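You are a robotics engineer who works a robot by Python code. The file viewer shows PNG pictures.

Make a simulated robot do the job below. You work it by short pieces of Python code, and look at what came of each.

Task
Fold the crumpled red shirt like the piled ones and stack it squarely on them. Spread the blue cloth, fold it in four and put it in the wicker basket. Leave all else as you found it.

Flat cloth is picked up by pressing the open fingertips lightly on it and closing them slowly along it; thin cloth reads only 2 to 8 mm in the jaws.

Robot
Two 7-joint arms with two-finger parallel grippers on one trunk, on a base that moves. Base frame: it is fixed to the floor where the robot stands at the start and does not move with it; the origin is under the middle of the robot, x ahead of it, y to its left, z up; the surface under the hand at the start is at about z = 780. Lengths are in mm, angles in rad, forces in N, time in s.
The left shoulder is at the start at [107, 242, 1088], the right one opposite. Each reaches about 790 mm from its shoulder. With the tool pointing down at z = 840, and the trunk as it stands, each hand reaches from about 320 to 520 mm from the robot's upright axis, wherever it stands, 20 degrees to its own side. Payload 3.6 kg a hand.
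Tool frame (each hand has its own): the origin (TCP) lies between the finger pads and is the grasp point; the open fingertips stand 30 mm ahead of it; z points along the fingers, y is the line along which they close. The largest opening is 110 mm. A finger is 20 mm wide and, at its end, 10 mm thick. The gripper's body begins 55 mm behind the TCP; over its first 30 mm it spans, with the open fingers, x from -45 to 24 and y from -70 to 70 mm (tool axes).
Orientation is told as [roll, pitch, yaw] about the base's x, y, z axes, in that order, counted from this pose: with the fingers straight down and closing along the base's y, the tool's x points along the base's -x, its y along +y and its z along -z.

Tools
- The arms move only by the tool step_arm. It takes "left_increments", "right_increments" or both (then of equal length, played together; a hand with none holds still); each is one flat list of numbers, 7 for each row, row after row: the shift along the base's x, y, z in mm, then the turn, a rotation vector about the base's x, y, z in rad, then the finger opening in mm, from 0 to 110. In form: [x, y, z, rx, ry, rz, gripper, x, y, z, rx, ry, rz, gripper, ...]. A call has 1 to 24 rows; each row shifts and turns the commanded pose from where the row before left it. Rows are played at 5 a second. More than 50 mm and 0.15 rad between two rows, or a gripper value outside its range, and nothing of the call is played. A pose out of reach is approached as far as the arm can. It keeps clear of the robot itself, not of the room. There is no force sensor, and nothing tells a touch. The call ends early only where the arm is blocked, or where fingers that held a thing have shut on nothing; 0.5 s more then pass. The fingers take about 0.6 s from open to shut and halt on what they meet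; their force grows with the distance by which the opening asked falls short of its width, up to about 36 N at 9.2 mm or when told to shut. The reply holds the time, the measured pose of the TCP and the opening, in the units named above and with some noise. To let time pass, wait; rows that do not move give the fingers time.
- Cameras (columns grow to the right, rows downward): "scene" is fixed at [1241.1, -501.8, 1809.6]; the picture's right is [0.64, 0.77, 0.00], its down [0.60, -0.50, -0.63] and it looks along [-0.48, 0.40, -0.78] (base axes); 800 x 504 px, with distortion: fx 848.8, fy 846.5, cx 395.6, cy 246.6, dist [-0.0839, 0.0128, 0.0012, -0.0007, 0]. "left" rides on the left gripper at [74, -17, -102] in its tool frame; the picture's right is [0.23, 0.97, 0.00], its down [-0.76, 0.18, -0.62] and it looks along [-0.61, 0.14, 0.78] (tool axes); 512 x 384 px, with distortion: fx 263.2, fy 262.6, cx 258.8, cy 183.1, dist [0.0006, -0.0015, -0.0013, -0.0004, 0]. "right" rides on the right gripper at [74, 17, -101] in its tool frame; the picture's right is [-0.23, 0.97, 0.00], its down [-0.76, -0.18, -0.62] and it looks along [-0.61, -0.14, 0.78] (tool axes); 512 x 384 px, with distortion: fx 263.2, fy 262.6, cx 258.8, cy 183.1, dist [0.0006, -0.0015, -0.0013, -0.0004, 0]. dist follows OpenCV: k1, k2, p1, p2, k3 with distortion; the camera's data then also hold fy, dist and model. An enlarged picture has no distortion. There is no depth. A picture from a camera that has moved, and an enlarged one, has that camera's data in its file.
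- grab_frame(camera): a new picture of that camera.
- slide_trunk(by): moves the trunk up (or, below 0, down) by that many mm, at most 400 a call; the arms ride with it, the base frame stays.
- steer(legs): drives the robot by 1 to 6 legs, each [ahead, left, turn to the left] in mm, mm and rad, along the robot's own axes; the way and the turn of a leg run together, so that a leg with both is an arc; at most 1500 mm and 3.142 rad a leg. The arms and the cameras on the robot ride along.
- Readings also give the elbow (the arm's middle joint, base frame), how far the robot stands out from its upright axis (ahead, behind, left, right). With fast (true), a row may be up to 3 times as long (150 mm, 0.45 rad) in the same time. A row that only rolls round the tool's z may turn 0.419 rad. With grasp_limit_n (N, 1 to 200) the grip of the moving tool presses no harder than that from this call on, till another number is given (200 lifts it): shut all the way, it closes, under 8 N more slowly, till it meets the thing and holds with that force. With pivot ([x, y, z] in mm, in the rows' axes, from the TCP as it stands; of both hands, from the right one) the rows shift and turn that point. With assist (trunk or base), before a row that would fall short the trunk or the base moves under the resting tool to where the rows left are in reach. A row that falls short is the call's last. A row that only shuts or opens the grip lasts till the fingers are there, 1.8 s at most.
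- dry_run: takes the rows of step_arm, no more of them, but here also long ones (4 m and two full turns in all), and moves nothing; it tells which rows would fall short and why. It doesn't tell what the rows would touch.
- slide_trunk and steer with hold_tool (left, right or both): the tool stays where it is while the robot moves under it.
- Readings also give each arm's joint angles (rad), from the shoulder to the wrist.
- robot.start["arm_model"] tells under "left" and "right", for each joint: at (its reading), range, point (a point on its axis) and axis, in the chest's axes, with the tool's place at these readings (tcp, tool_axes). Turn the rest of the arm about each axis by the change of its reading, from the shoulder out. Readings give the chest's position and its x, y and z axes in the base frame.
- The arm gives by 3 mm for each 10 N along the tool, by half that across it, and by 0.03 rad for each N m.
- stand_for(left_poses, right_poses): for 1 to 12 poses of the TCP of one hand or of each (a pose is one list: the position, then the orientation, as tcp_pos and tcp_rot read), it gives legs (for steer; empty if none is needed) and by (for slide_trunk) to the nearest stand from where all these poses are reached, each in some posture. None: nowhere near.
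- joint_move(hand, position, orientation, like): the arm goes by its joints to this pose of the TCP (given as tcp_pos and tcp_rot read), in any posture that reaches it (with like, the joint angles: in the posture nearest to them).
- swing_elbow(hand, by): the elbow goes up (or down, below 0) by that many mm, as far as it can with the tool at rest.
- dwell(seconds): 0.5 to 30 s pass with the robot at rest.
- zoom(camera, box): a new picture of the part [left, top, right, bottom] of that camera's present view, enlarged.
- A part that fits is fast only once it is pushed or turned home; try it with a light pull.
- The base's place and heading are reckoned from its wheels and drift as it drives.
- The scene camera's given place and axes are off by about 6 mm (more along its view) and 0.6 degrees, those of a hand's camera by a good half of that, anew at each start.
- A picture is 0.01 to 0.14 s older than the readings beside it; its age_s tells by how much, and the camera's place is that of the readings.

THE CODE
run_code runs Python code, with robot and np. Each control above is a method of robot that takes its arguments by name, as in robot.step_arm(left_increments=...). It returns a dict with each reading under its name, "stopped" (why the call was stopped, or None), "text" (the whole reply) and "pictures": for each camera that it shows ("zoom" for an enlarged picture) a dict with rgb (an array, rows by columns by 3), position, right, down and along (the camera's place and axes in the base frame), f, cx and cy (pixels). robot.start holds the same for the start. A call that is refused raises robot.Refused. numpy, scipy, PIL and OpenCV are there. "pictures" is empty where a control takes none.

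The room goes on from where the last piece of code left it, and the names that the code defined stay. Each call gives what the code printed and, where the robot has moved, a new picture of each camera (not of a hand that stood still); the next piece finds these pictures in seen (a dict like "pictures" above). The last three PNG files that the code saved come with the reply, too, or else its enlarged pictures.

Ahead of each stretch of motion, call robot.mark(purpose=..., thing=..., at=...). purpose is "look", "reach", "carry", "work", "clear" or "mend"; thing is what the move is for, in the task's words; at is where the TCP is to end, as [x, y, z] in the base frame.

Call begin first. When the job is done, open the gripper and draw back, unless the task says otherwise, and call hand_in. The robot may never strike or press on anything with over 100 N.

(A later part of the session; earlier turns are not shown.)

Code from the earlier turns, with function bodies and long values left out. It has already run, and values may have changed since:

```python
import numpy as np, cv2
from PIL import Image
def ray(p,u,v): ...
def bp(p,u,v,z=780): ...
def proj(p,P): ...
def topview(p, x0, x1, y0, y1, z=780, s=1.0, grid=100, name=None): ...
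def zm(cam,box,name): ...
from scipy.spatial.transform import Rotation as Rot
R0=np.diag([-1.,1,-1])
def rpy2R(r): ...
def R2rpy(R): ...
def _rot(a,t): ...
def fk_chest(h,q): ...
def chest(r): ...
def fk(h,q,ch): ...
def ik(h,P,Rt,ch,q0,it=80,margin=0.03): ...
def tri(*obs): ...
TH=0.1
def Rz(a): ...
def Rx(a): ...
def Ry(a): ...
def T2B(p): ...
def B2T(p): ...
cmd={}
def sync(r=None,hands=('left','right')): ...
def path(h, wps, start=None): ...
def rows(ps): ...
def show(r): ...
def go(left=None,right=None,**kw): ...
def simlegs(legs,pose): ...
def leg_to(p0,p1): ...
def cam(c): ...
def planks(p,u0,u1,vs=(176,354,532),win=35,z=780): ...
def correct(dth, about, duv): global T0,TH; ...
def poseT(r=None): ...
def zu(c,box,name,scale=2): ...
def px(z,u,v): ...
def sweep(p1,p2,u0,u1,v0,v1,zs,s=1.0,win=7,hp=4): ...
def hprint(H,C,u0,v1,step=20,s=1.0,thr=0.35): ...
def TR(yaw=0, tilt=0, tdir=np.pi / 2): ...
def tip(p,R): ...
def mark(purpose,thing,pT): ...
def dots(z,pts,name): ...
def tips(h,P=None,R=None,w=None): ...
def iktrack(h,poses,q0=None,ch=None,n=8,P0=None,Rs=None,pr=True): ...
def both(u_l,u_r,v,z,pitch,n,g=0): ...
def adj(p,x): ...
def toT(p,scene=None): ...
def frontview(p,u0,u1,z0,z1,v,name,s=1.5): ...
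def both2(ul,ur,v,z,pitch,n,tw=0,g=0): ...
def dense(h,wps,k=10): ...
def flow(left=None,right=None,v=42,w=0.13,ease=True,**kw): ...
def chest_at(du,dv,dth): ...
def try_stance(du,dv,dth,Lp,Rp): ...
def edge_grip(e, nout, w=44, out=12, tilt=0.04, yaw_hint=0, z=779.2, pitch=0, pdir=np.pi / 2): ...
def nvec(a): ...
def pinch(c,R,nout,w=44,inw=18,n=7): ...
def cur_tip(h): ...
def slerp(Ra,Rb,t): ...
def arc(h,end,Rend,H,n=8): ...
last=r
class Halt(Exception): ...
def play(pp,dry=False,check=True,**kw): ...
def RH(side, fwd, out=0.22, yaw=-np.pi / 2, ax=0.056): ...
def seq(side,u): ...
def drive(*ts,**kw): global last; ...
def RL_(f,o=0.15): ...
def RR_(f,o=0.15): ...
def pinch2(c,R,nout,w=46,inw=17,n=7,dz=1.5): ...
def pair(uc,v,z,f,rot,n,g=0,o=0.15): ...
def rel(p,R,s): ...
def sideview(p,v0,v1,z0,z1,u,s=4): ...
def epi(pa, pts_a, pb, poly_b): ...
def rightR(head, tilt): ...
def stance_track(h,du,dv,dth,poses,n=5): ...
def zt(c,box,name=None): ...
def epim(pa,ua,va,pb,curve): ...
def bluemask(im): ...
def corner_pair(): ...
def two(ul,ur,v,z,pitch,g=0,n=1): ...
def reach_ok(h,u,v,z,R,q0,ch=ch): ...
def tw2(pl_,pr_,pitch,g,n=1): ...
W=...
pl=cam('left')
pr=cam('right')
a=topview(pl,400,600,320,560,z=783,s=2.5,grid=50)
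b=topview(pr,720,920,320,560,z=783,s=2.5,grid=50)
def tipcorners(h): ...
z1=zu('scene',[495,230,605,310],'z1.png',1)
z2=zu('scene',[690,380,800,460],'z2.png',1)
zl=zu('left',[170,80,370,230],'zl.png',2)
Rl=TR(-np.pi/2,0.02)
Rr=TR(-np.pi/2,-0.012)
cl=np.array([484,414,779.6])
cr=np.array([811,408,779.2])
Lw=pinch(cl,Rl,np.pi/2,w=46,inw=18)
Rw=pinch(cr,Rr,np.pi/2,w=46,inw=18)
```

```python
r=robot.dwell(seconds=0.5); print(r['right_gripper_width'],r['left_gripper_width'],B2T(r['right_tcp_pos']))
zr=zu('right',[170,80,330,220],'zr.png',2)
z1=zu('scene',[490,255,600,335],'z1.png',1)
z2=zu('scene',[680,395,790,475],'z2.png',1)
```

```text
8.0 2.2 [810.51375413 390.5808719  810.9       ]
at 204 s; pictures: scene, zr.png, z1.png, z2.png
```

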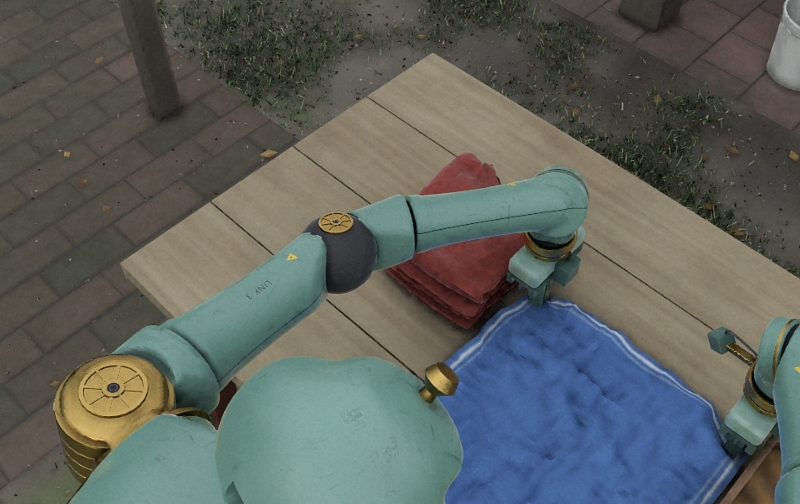

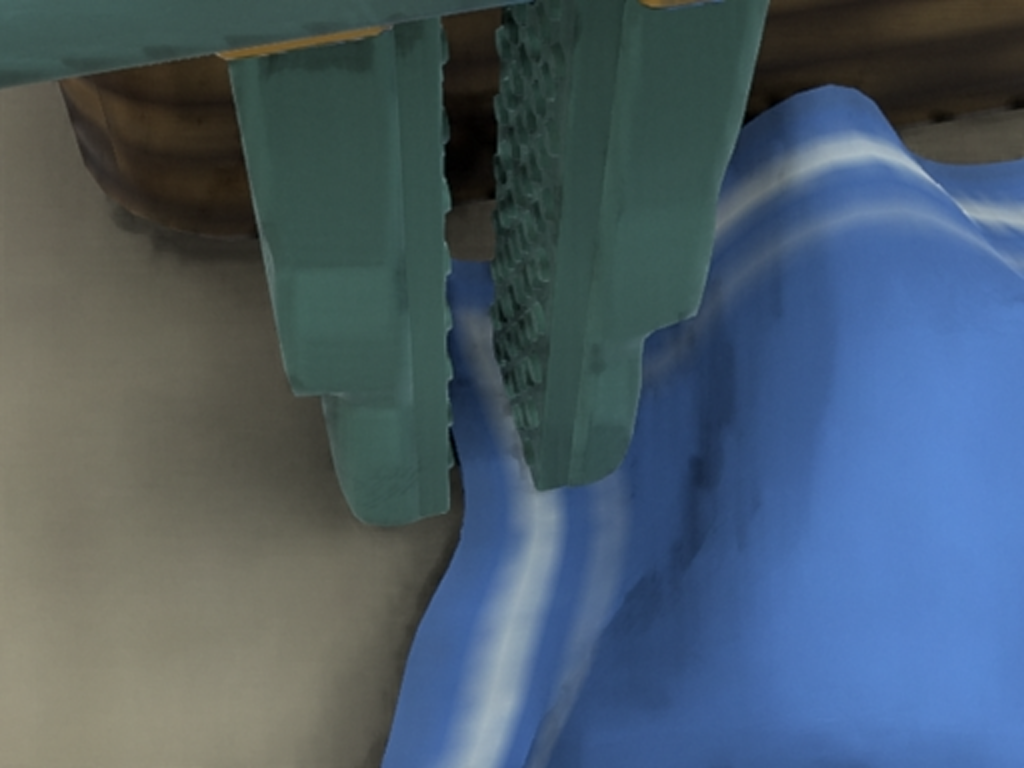

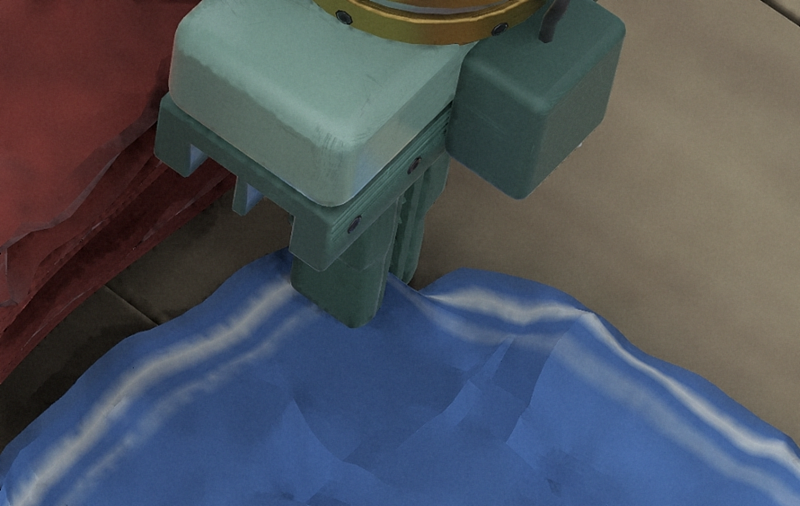

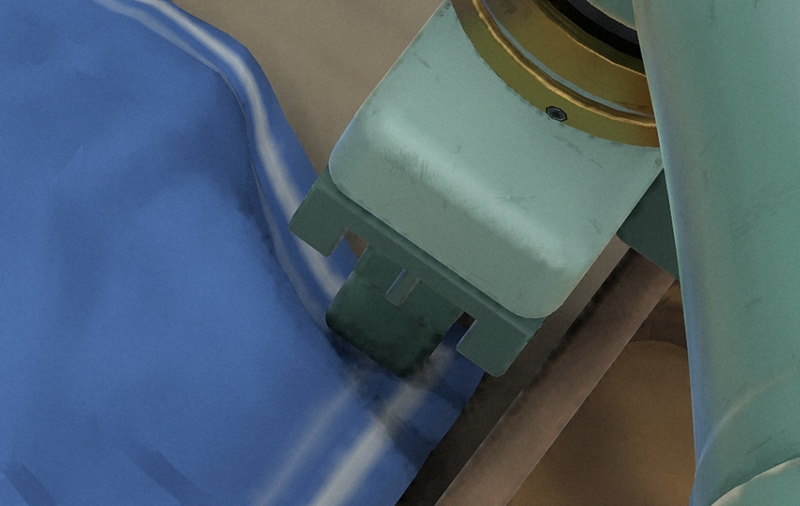

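```python
mark('work','blue cloth',[811,70,818])
W=[tw2([484,394,792],[811,389,792],0.0,0,2),tw2([484,380,835],[811,378,835],0.0,0,2)]
try: go(left=[w[0] for w in W],right=[w[1] for w in W])
except Halt as e: print(e)
zr=zu('right',[170,60,330,200],'zr.png',2)
zl=zu('left',[170,60,350,210],'zl.png',2)
```

```text
t=205.5 stopped=None
 left: T[484.1 380.5 864.4] cmdT[484. 380. 865.] w=2.2 q=[ 1.71  0.28 -1.45  0.92  2.05 -1.92 -0.31] elbowT=[ 336.  131. 1057.]
 right: T[810.6 377.8 865. ] cmdT[811. 378. 865.] w=1.7 q=[ 1.97  0.3  -2.04  0.98 -1.67  1.56 -1.44] elbowT=[ 945.  129. 1121.]
at 206 s; pictures: scene, right, left, zr.png, zl.png
```

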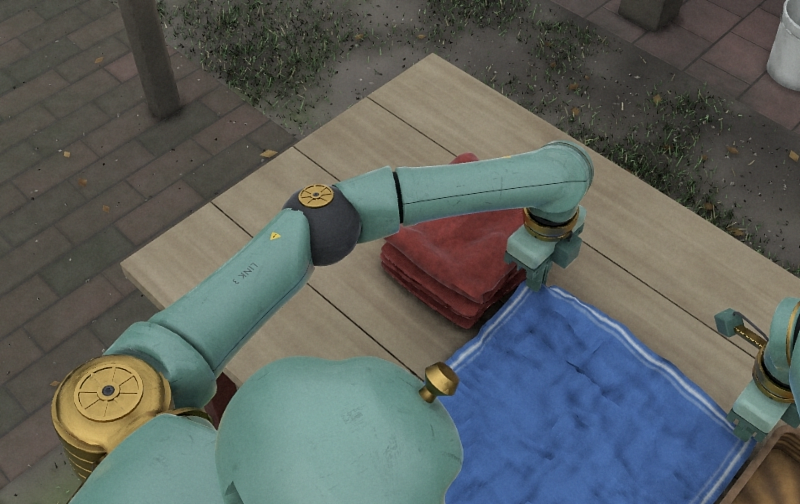

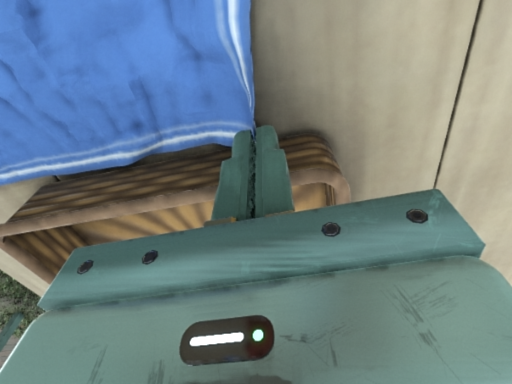

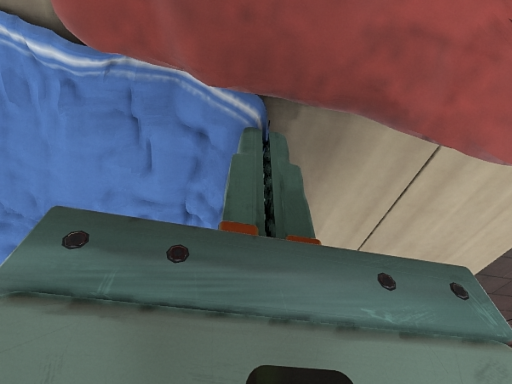

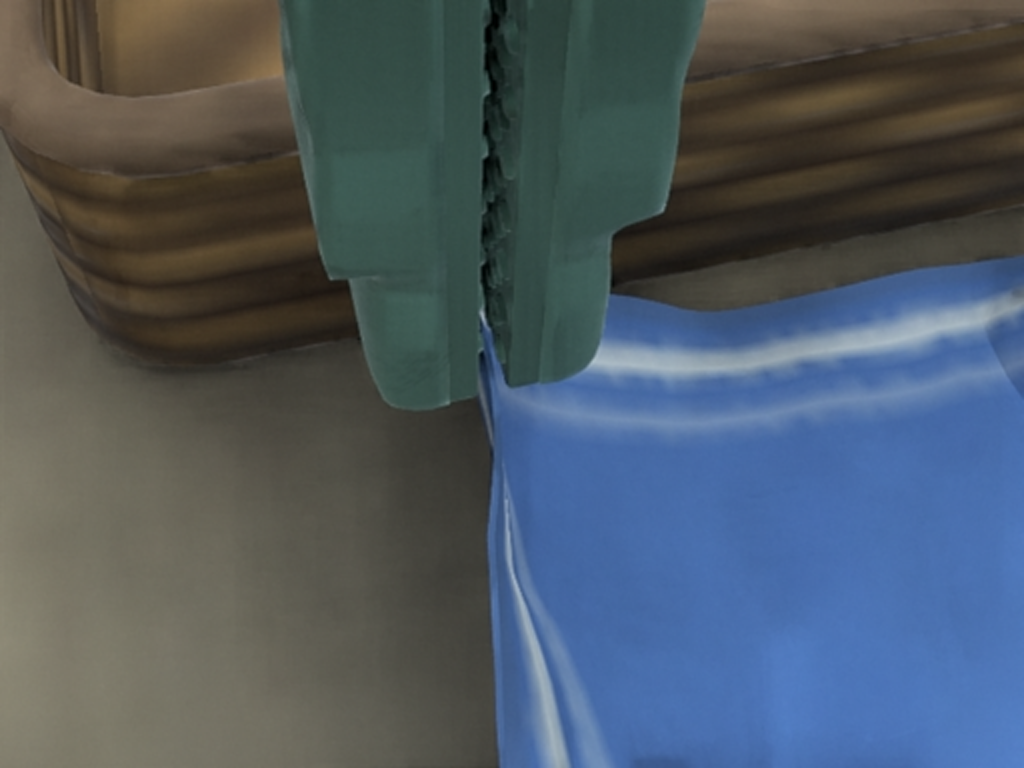

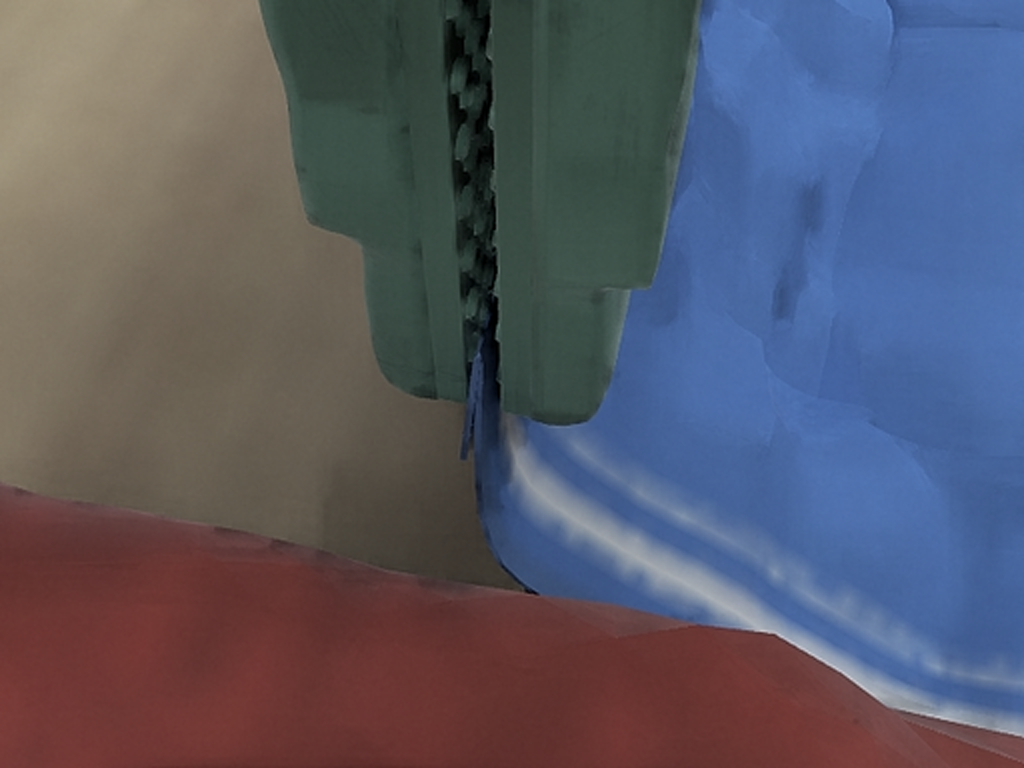

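```python
pl0,pr0=cur_tip('left'),cur_tip('right')
el=np.array([480,80,800.]); er=np.array([812,60,800.])
Lw=[];Rw=[]
for s,zz in ((0.08,875),(0.24,915),(0.45,932),(0.66,912),(0.84,868),(0.95,826),(1.0,800)):
    a=pl0+(el-pl0)*s; b=pr0+(er-pr0)*s; a[2]=b[2]=zz
    w=tw2(a,b,-0.04*s,0); Lw.append(w[0]); Rw.append(w[1])
try: flow(left=Lw,right=Rw,v=30)
except Halt as e: print(e)
pl=cam('left'); pr=cam('right')
a=topview(pl,400,640,0,300,z=783,s=2.2,grid=50); b=topview(pr,700,940,0,300,z=783,s=2.2,grid=50)
Image.fromarray(np.hstack([a,b])).save('tv2.png')
```

```text
t=209.1 stopped=None
 left: T[479.5  80.9 830. ] cmdT[480.   81.2 830. ] w=2.2 q=[ 1.67  0.79 -1.69  2.36  1.94 -1.79  0.56] elbowT=[ 193.   61. 1050.]
 right: T[811.3  60.8 830.1] cmdT[812.   61.2 830. ] w=1.7 q=[ 2.08  0.77 -2.15  2.45 -2.11  1.38 -0.32] elbowT=[1076.   62. 1136.]
at 209 s; pictures: scene, right, left, tv2.png
```

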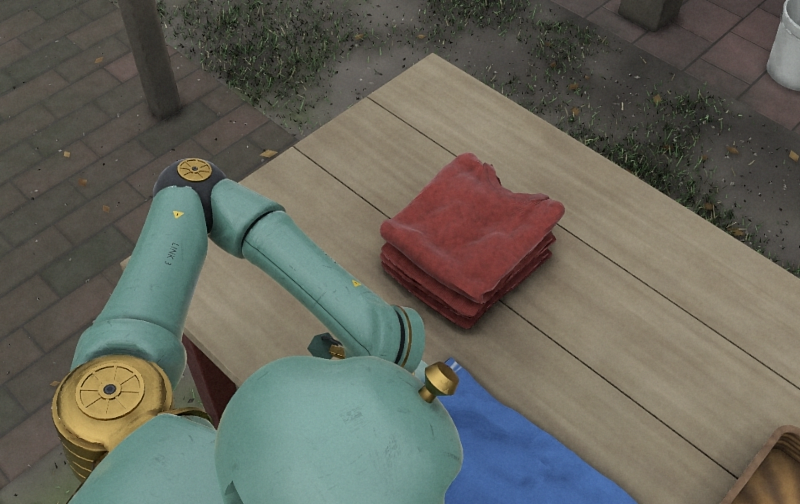

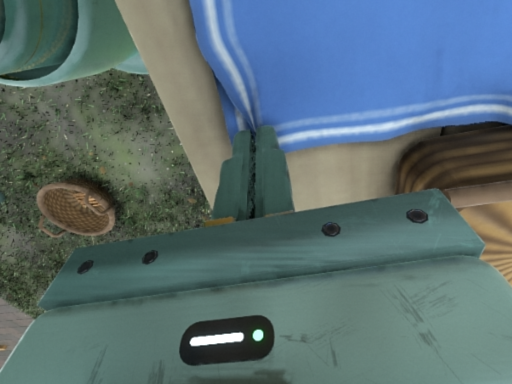

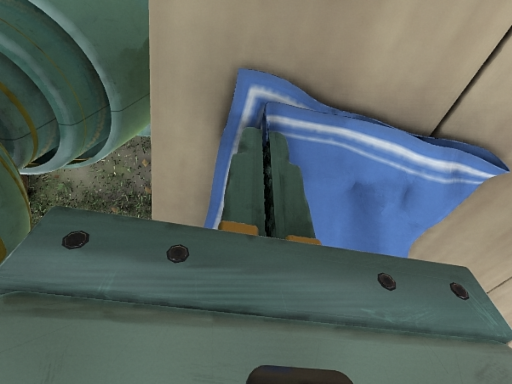

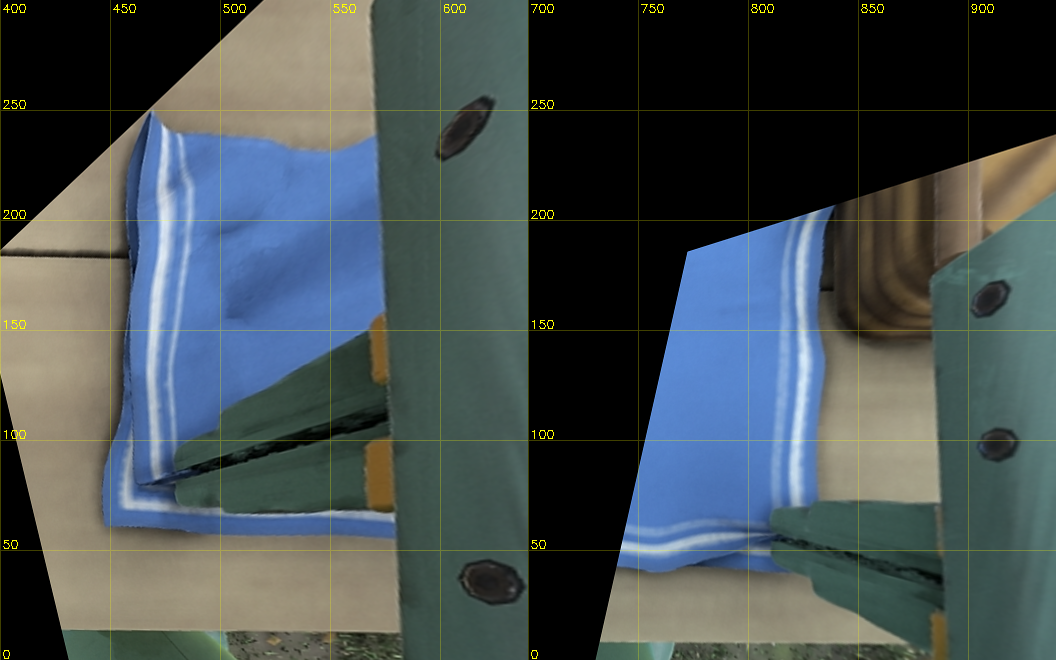

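```python
W=[tw2([479,80,791],[813,58,791],-0.04,0,1),tw2([479,78,792],[813,56,792],-0.05,22,2),tw2([479,46,793],[813,34,793],-0.11,22,3),
   tw2([479,52,815],[812,42,815],-0.11,32,1),tw2([478,75,850],[805,60,850],-0.08,44,1),tw2([477,100,870],[790,72,870],-0.05,46,1)]
mark('clear','blue cloth',[790,72,900])
try: go(left=[w[0] for w in W],right=[w[1] for w in W])
except Halt as e: print(e)
pl=cam('left'); pr=cam('right')
a=topview(pl,400,680,0,300,z=785,s=2.0,grid=50); b=topview(pr,660,900,0,300,z=785,s=2.0,grid=50)
Image.fromarray(np.hstack([a,b])).save('tv2.png')
```

```text
t=211.8 stopped=None
 left: T[477.  102.2 900.1] cmdT[477.  101.5 900. ] w=46.7 q=[ 1.86  0.8  -1.6   2.3   2.24 -1.88  0.53] elbowT=[ 191.   63. 1096.]
 right: T[789.6  72.7 900.3] cmdT[790.   73.5 900. ] w=46.6 q=[ 2.24  0.72 -2.    2.4  -1.84  1.48 -0.42] elbowT=[1065.   60. 1179.]
at 212 s; pictures: scene, right, left, tv2.png
```

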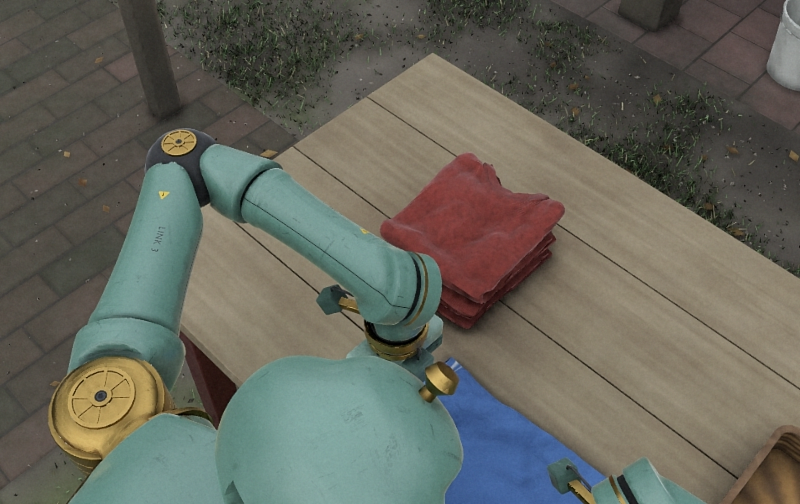

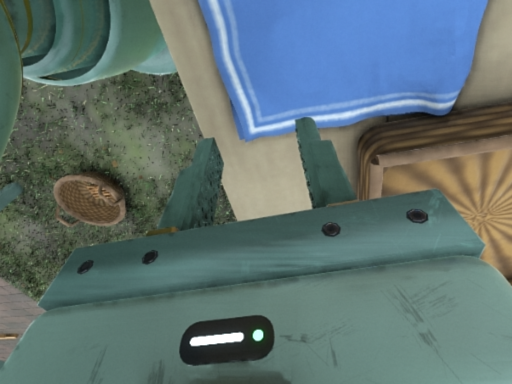

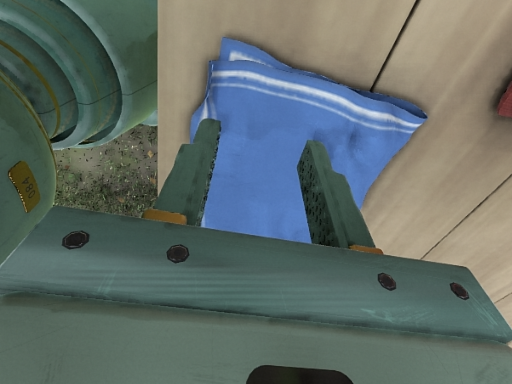

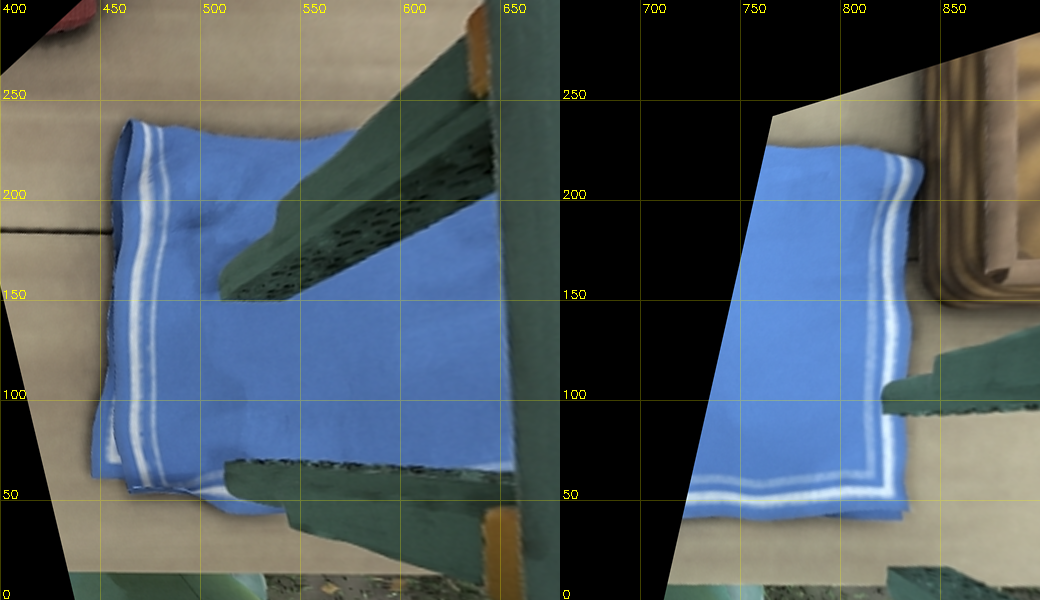

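```python
zl=zu('left',[160,10,440,160],'zl.png',2)
def FR(yaw,pu,pv):
    # closing along u; fingers lean by pu toward +u and by pv toward +v
    return Rz(TH)@Rot.from_rotvec([pv,0,0]).as_matrix()@Rot.from_rotvec([0,-pu,0]).as_matrix()@Rz(np.pi/2+yaw)@R0
print((Rz(-TH)@FR(0,0.1,0.2))[:,2].round(2),(Rz(-TH)@FR(0,0,0))[:,0].round(2),(Rz(-TH)@FR(-np.pi,0,0))[:,0].round(2))
def nf(u,z,pu,g,n=1,vn=66,vf=212,pvn=-0.0,pvf=-0.05,du=0):
    Rl=FR(-np.pi,pu,pvf); Rr=FR(0,pu,pvn)
    return (n,tip([u+du,vf,z],Rl),Rl,g),(n,tip([u,vn,z],Rr),Rr,g)
W=[nf(470,840,0.04,46),nf(470,779,0.04,46),nf(425,800,0.04,0),nf(580,930,0,0),nf(755,795,-0.1,0)]
iktrack('left',[(w[0][1],w[0][2]) for w in W]); iktrack('right',[(w[1][1],w[1][2]) for w in W])
d=flow(left=[w[0] for w in W],right=[w[1] for w in W],v=49,w=0.149,ease=False,dry=True)
```

```text
[ 0.1   0.2  -0.98] [-0. -1.  0.] [-0.  1.  0.]
left [469. 213. 870.] err [0.01 0.  ] q [ 1.5   0.69 -1.26  1.87  2.17 -2.14 -1.27] elbow [ 217.   73. 1016.]
left [469. 213. 809.] err [0.1 0. ] q [ 1.34  0.67 -1.23  1.83  1.97 -2.06 -1.37] elbow [222.  62. 976.]
left [424. 213. 830.] err [0.05 0.  ] q [ 1.36  0.79 -1.2   1.87  2.05 -2.08 -1.43] elbow [191.  43. 992.]
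left [580. 213. 960.] err [0.01 0.  ] q [ 1.81  0.35 -1.37  1.68  2.43 -2.23 -1.01] elbow [ 313.  128. 1093.]
left [758. 213. 825.] err [0.1 0. ] q [ 1.56 -0.29 -1.45  0.98  1.99 -2.1  -1.17] elbow [ 512.  107. 1017.]
right [469.  66. 870.] err [0.13 0.  ] q [ 2.02 -0.37 -1.82  1.48 -1.8   1.57 -1.81] elbow [ 738.  101. 1138.]
right [469.  66. 809.] err [0.25 0.  ] q [ 1.8  -0.37 -1.84  1.44 -2.03  1.6  -1.8 ] elbow [ 738.  106. 1074.]
right [424.  66. 830.] err [25.02  0.06] q [ 1.61 -0.37 -1.63  1.38 -2.34  1.87 -1.94] elbow [ 737.   99. 1030.]
right [580.  66. 960.] err [9.25 0.02] q [ 1.81  0.02 -1.36  1.94 -2.29  2.22 -2.  ] elbow [ 854.  138. 1090.]
right [758.  66. 825.] err [0.01 0.  ] q [ 1.45  0.74 -1.5   2.41 -2.5   1.88 -2.1 ] elbow [1066.   60. 1000.]
left rows 23 max step 47.5 0.144
right rows 23 max step 47.5 0.144
DRY: right hand would fall short: row 14 (row 14: joint 2 at its end (1 is at the shoulder); short by 30.0 mm and 0.017 rad; another posture of the arm reaches the last pose; with assist the robot looks for a place from which the rows are in reach)
at 212 s; pictures: scene, zl.png
```

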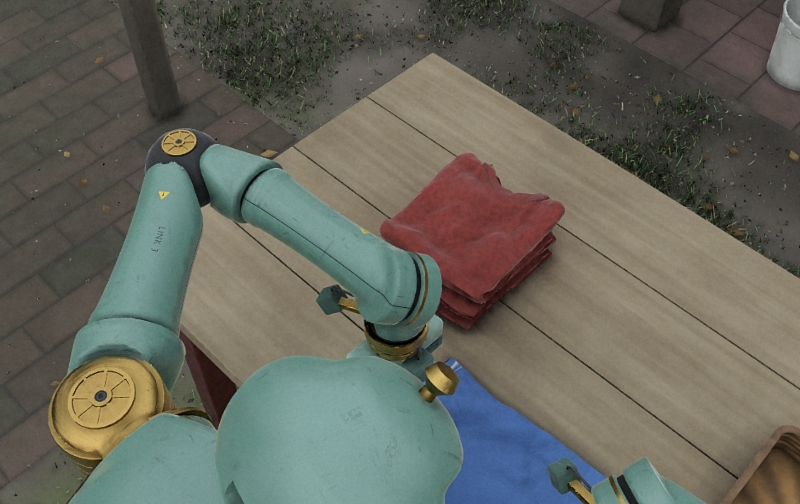

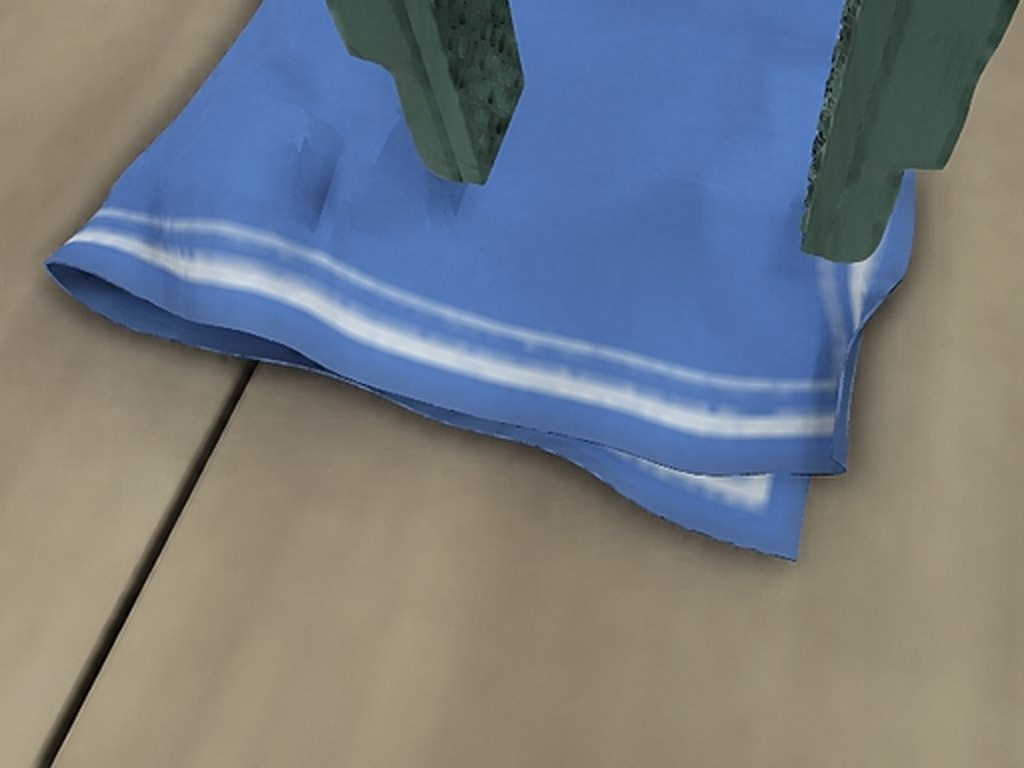

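```python
def nf(ul,ur,z,pu,g,n=1,vn=70,vf=214,pvn=0.0,pvf=-0.04):
    Rl=FR(-np.pi,pu,pvf); Rr=FR(0,pu,pvn)
    return (n,tip([ul,vf,z],Rl),Rl,g),(n,tip([ur,vn,z],Rr),Rr,g)
H=nf(476,470,835,0.03,46)
Rl0,Rr0=cmd['left'][1],cmd['right'][1]
Rlm=slerp(Rl0,H[0][2],0.7); Rrm=slerp(Rr0,H[1][2],0.7)
Lw=[(7,tip([476,212,868],Rlm),Rlm,46),(3,)+H[0][1:]]
Rw=[(7,tip([545,68,868],Rrm),Rrm,46),(3,)+H[1][1:]]
mark('reach','blue cloth',[470,70,810])
try: flow(left=Lw,right=Rw)
except Halt as e: print(e)
pl=cam('left'); pr=cam('right')
a=topview(pl,380,620,20,300,z=785,s=2.2,grid=50); b=topview(pr,380,620,20,300,z=785,s=2.2,grid=50)
Image.fromarray(np.hstack([a,b])).save('tv2.png')
```

```text
t=215.0 stopped=None
 left: T[475.5 215.2 865. ] cmdT[475.1 215.2 865. ] w=46.7 q=[ 1.48  0.66 -1.24  1.86  2.16 -2.18 -1.24] elbowT=[ 224.   77. 1009.]
 right: T[468.4  69.9 865.6] cmdT[469.1  70.  865. ] w=46.6 q=[ 2.09 -0.39 -1.88  1.48 -1.68  1.46 -1.79] elbowT=[ 734.   96. 1152.]
at 215 s; pictures: scene, right, left, tv2.png
```

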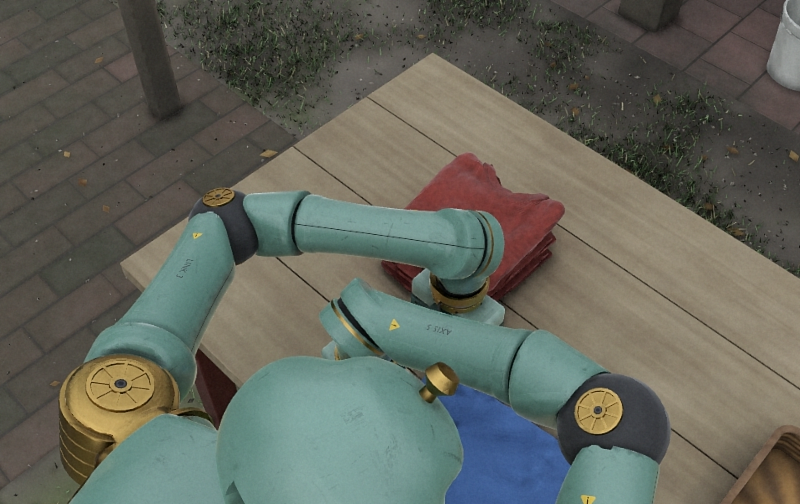

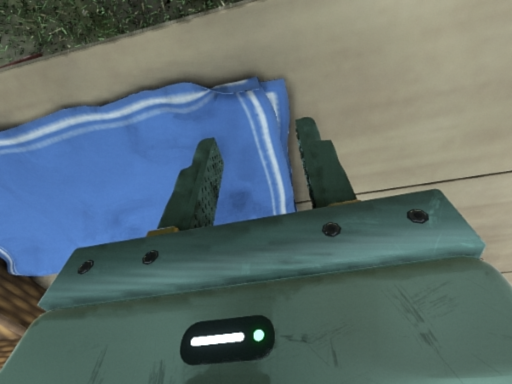

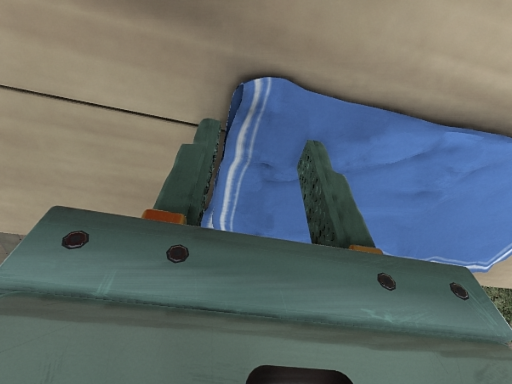

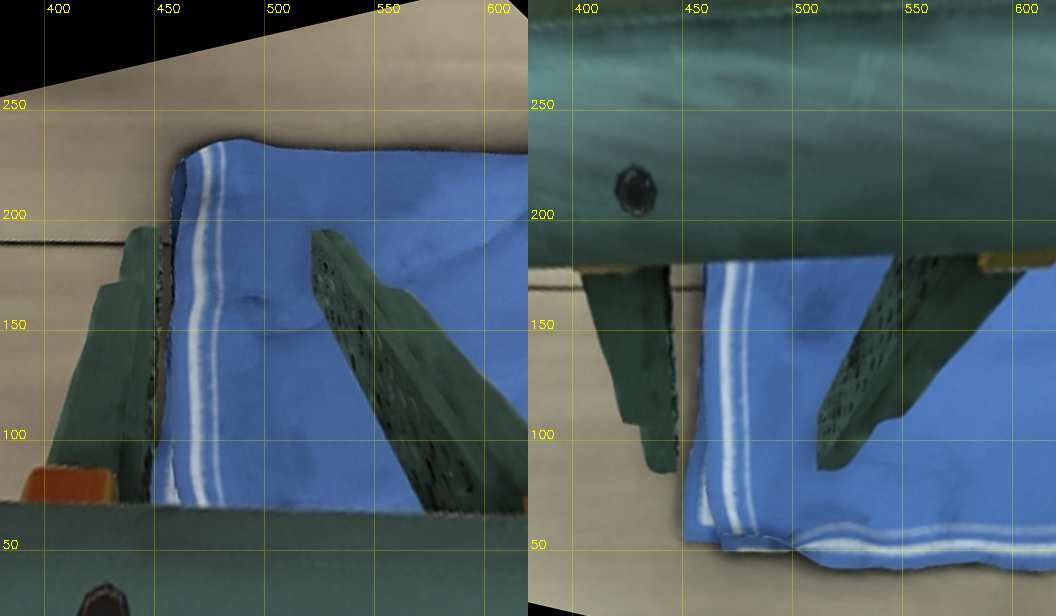

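```python
Rl=FR(-np.pi,0.03,-0.03); Rr=FR(0,0.025,0.0)
cl=np.array([472,213,779.2]); cr=np.array([466,68,779.6])
Lw=pinch(cl,Rl,np.pi,w=46,inw=18); Rw=pinch(cr,Rr,np.pi,w=46,inw=18)
try: go(left=Lw,right=Rw)
except Halt as e: print(e)
zr=zu('right',[170,60,330,200],'zr.png',2)
zl=zu('left',[180,60,340,200],'zl.png',2)
```

```text
t=217.6 stopped=None
 left: T[488.9 213.8 809.4] cmdT[489.1 213.9 808.6] w=2.9 q=[ 1.34  0.61 -1.24  1.82  1.96 -2.1  -1.3 ] elbowT=[238.  71. 971.]
 right: T[481.9  67.8 811.2] cmdT[483.3  68.  809. ] w=2.2 q=[ 1.93 -0.36 -1.93  1.52 -1.84  1.42 -1.72] elbowT=[ 743.  108. 1108.]
at 218 s; pictures: scene, right, left, zr.png, zl.png
```

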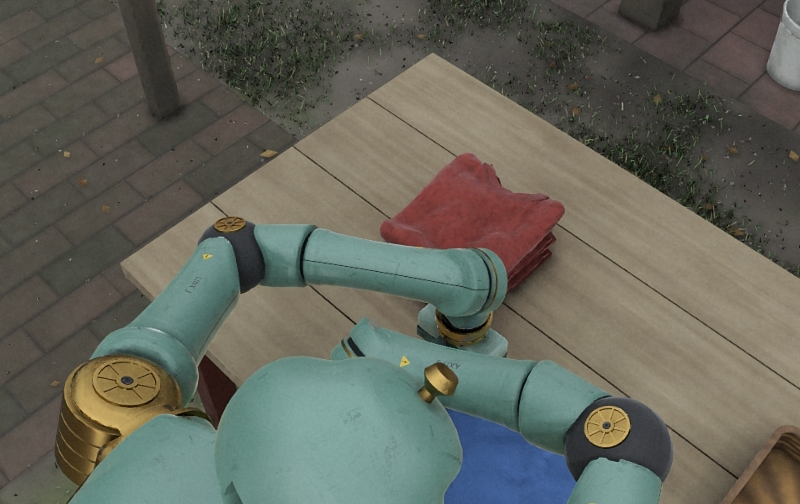

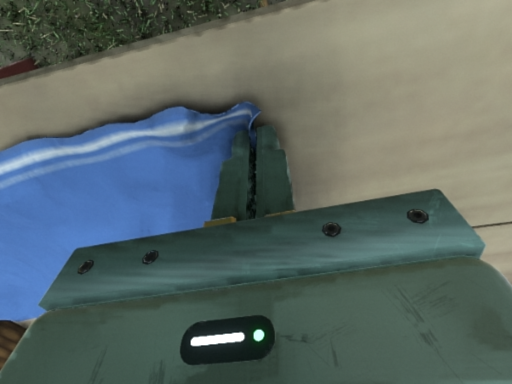

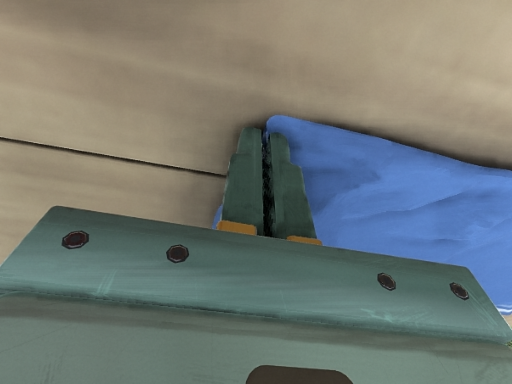

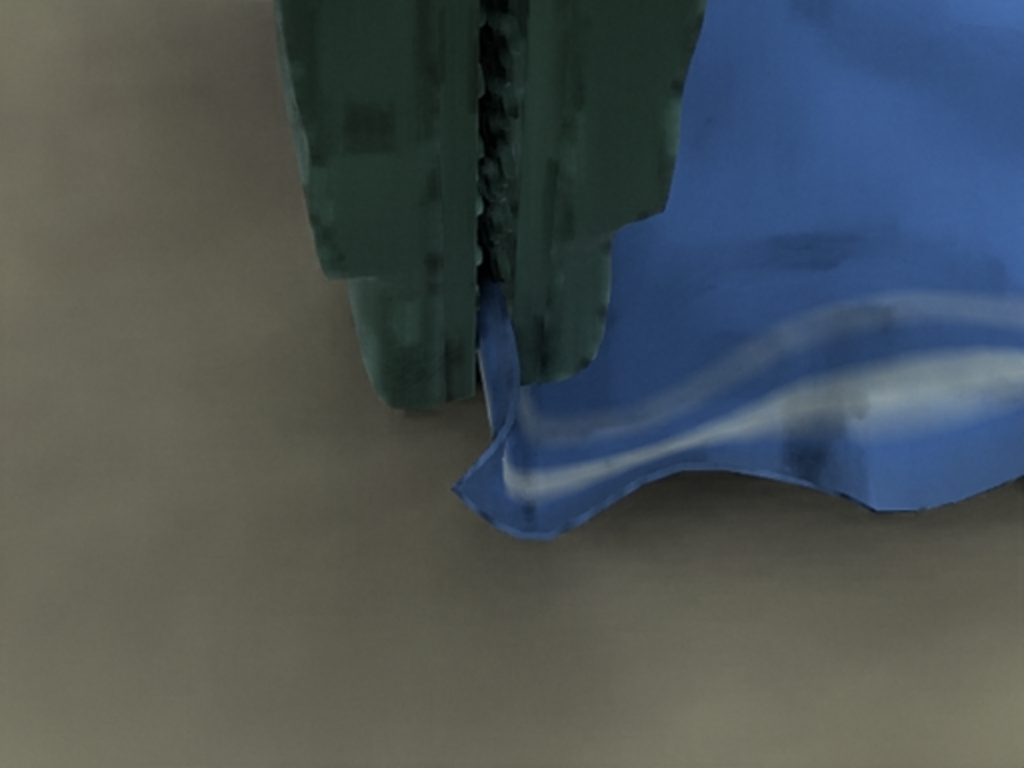

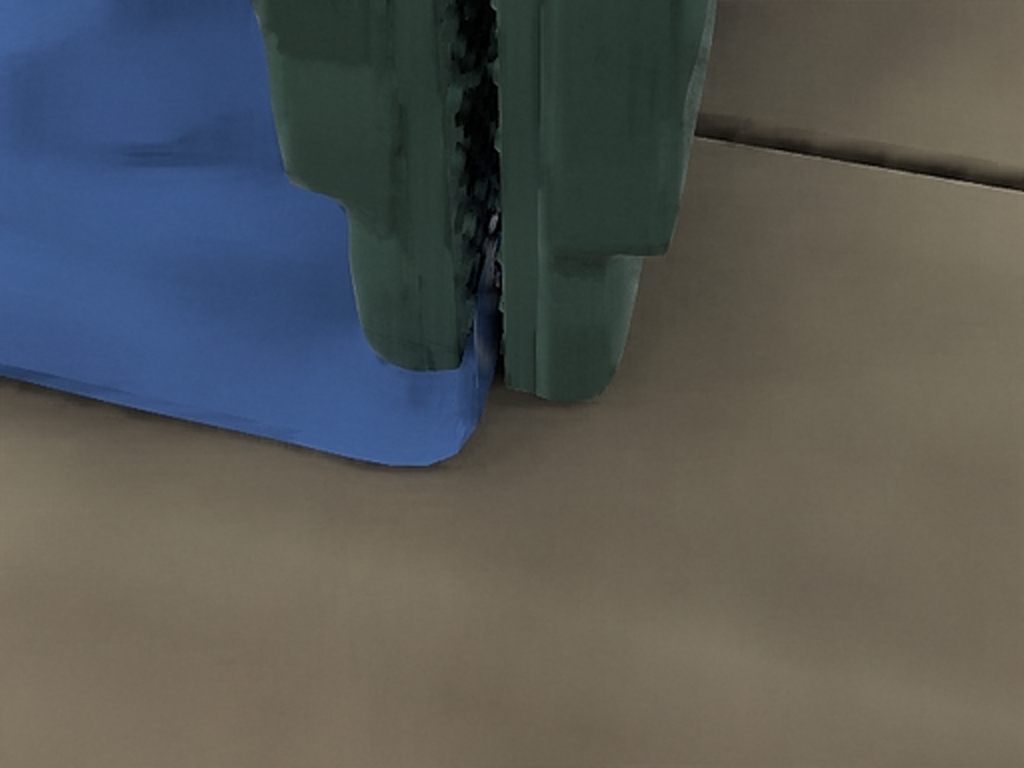

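```python
W=[nf(486,480,792,0.0,0,2,vn=68,vf=213),nf(462,456,800,-0.09,0,2,vn=68,vf=213),nf(440,434,806,-0.18,0,2,vn=68,vf=213)]
mark('work','blue cloth',[755,68,822])
try: go(left=[w[0] for w in W],right=[w[1] for w in W])
except Halt as e: print(e)
pl=cam('left'); pr=cam('right'); ps=cam('scene')
zr=zu('right',[170,60,330,200],'zr.png',2)
a=topview(pl,400,900,0,300,z=785,s=1.6,grid=50); b=topview(pr,400,900,0,300,z=785,s=1.6,grid=50); c=topview(ps,400,900,100,400,z=785,s=1.6,grid=50)
Image.fromarray(np.vstack([a,b,c])).save('tv2.png')
```

```text
t=220.0 stopped=None
 left: T[445.4 214.9 835.1] cmdT[445.4 214.2 835.5] w=2.9 q=[ 1.51  0.65 -1.39  1.84  2.13 -2.28 -1.17] elbowT=[ 228.   79. 1013.]
 right: T[439.5  67.  835.6] cmdT[439.4  68.  835.5] w=2.2 q=[ 1.9  -0.34 -1.84  1.52 -1.89  1.29 -1.64] elbowT=[ 748.  110. 1104.]
at 220 s; pictures: scene, right, left, zr.png, tv2.png
```

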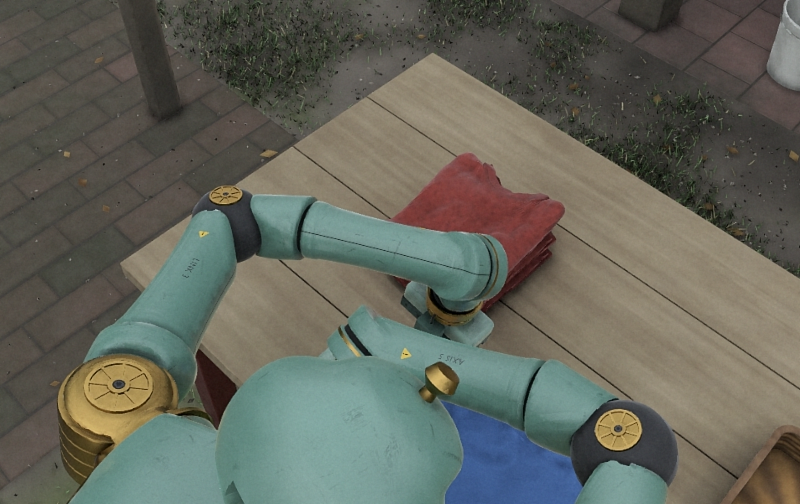

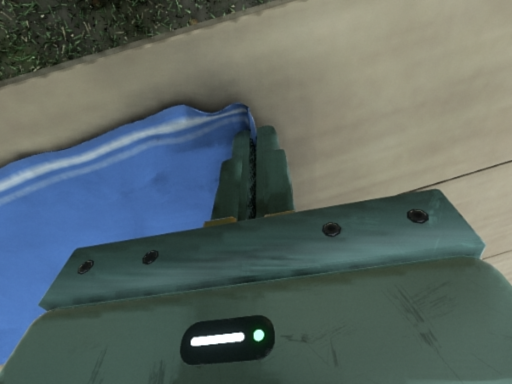

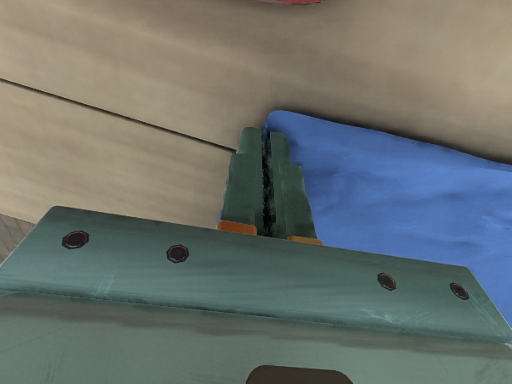

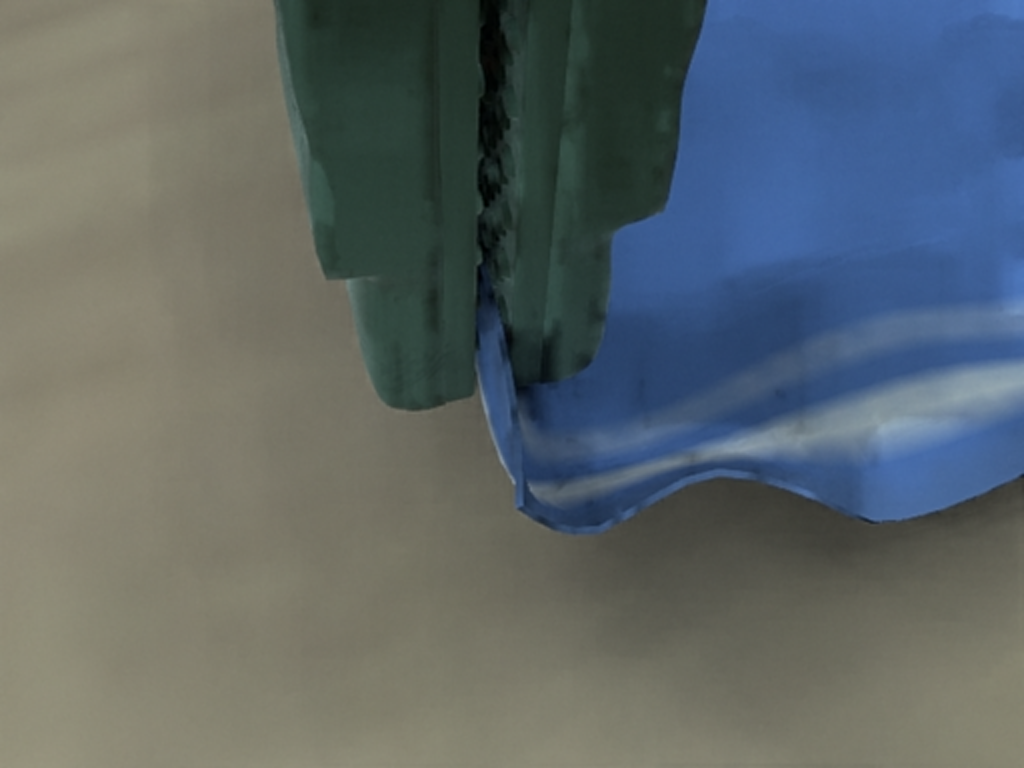

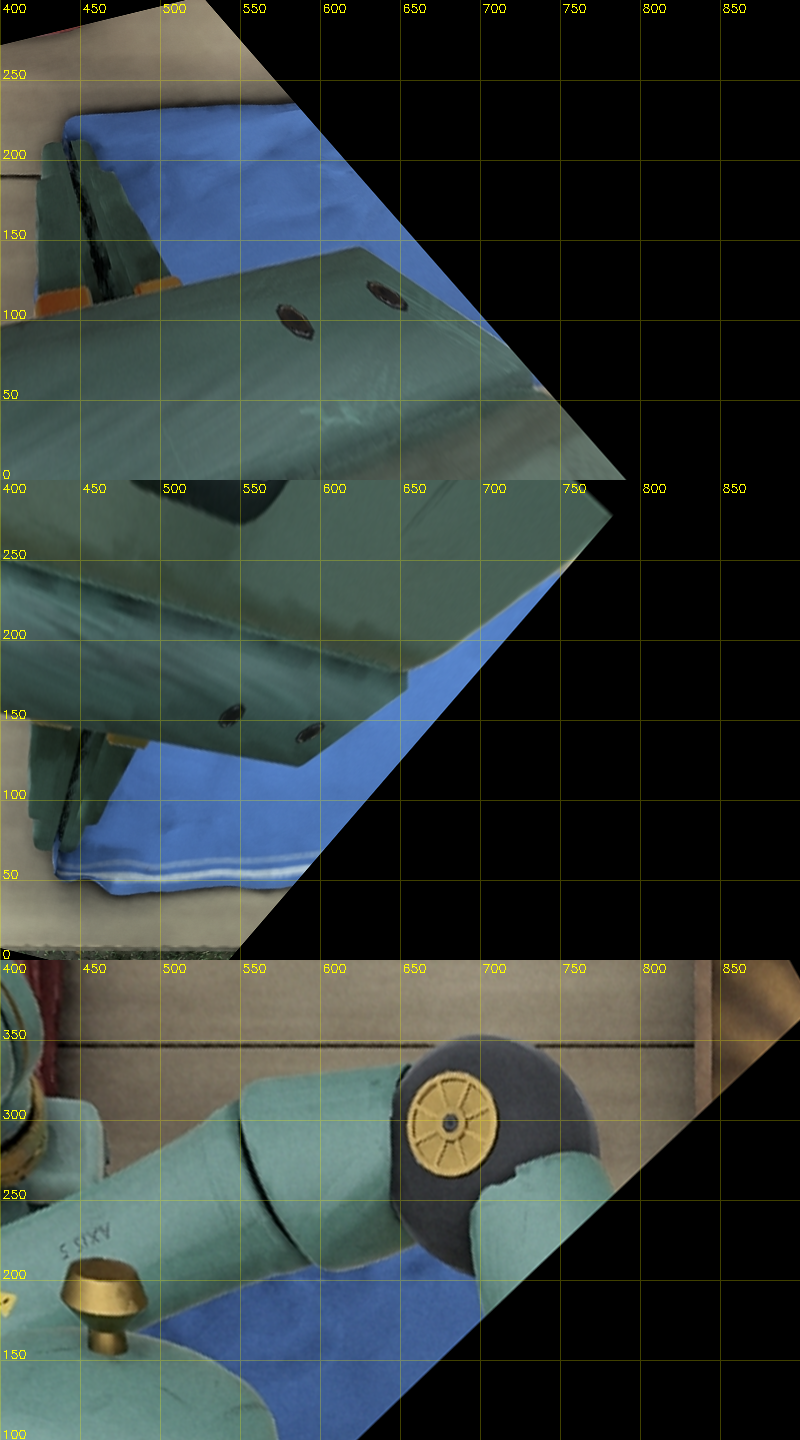

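```python
W=[]
for s,zz,pu in ((0.08,850,-0.16),(0.24,900,-0.11),(0.48,926,-0.05),(0.70,905,0.0),(0.87,862,0.02),(0.97,828,0.02),(1.0,812,0.02)):
    W.append(nf(440+(752-440)*s,434+(748-434)*s,zz,pu,0,1,vn=68-3*s,vf=213-2*s,pvn=-0.02*s))
try: flow(left=[w[0] for w in W],right=[w[1] for w in W],v=30)
except Halt as e: print(e)
pl=cam('left'); pr=cam('right')
a=topview(pl,580,860,20,300,z=785,s=2.0,grid=50); b=topview(pr,580,860,20,300,z=785,s=2.0,grid=50)
Image.fromarray(np.hstack([a,b])).save('tv2.png')
```

```text
t=224.1 stopped=None
 left: T[752.  212.4 841.8] cmdT[751.4 212.2 842. ] w=2.9 q=[ 1.54 -0.18 -1.37  1.16  1.96 -2.07 -1.14] elbowT=[ 479.  117. 1010.]
 right: T[746.7  65.7 842.2] cmdT[747.4  65.6 842. ] w=2.2 q=[ 2.07  0.51 -2.04  2.36 -2.03  1.4  -1.73] elbowT=[1007.  104. 1147.]
at 224 s; pictures: scene, right, left, tv2.png
```

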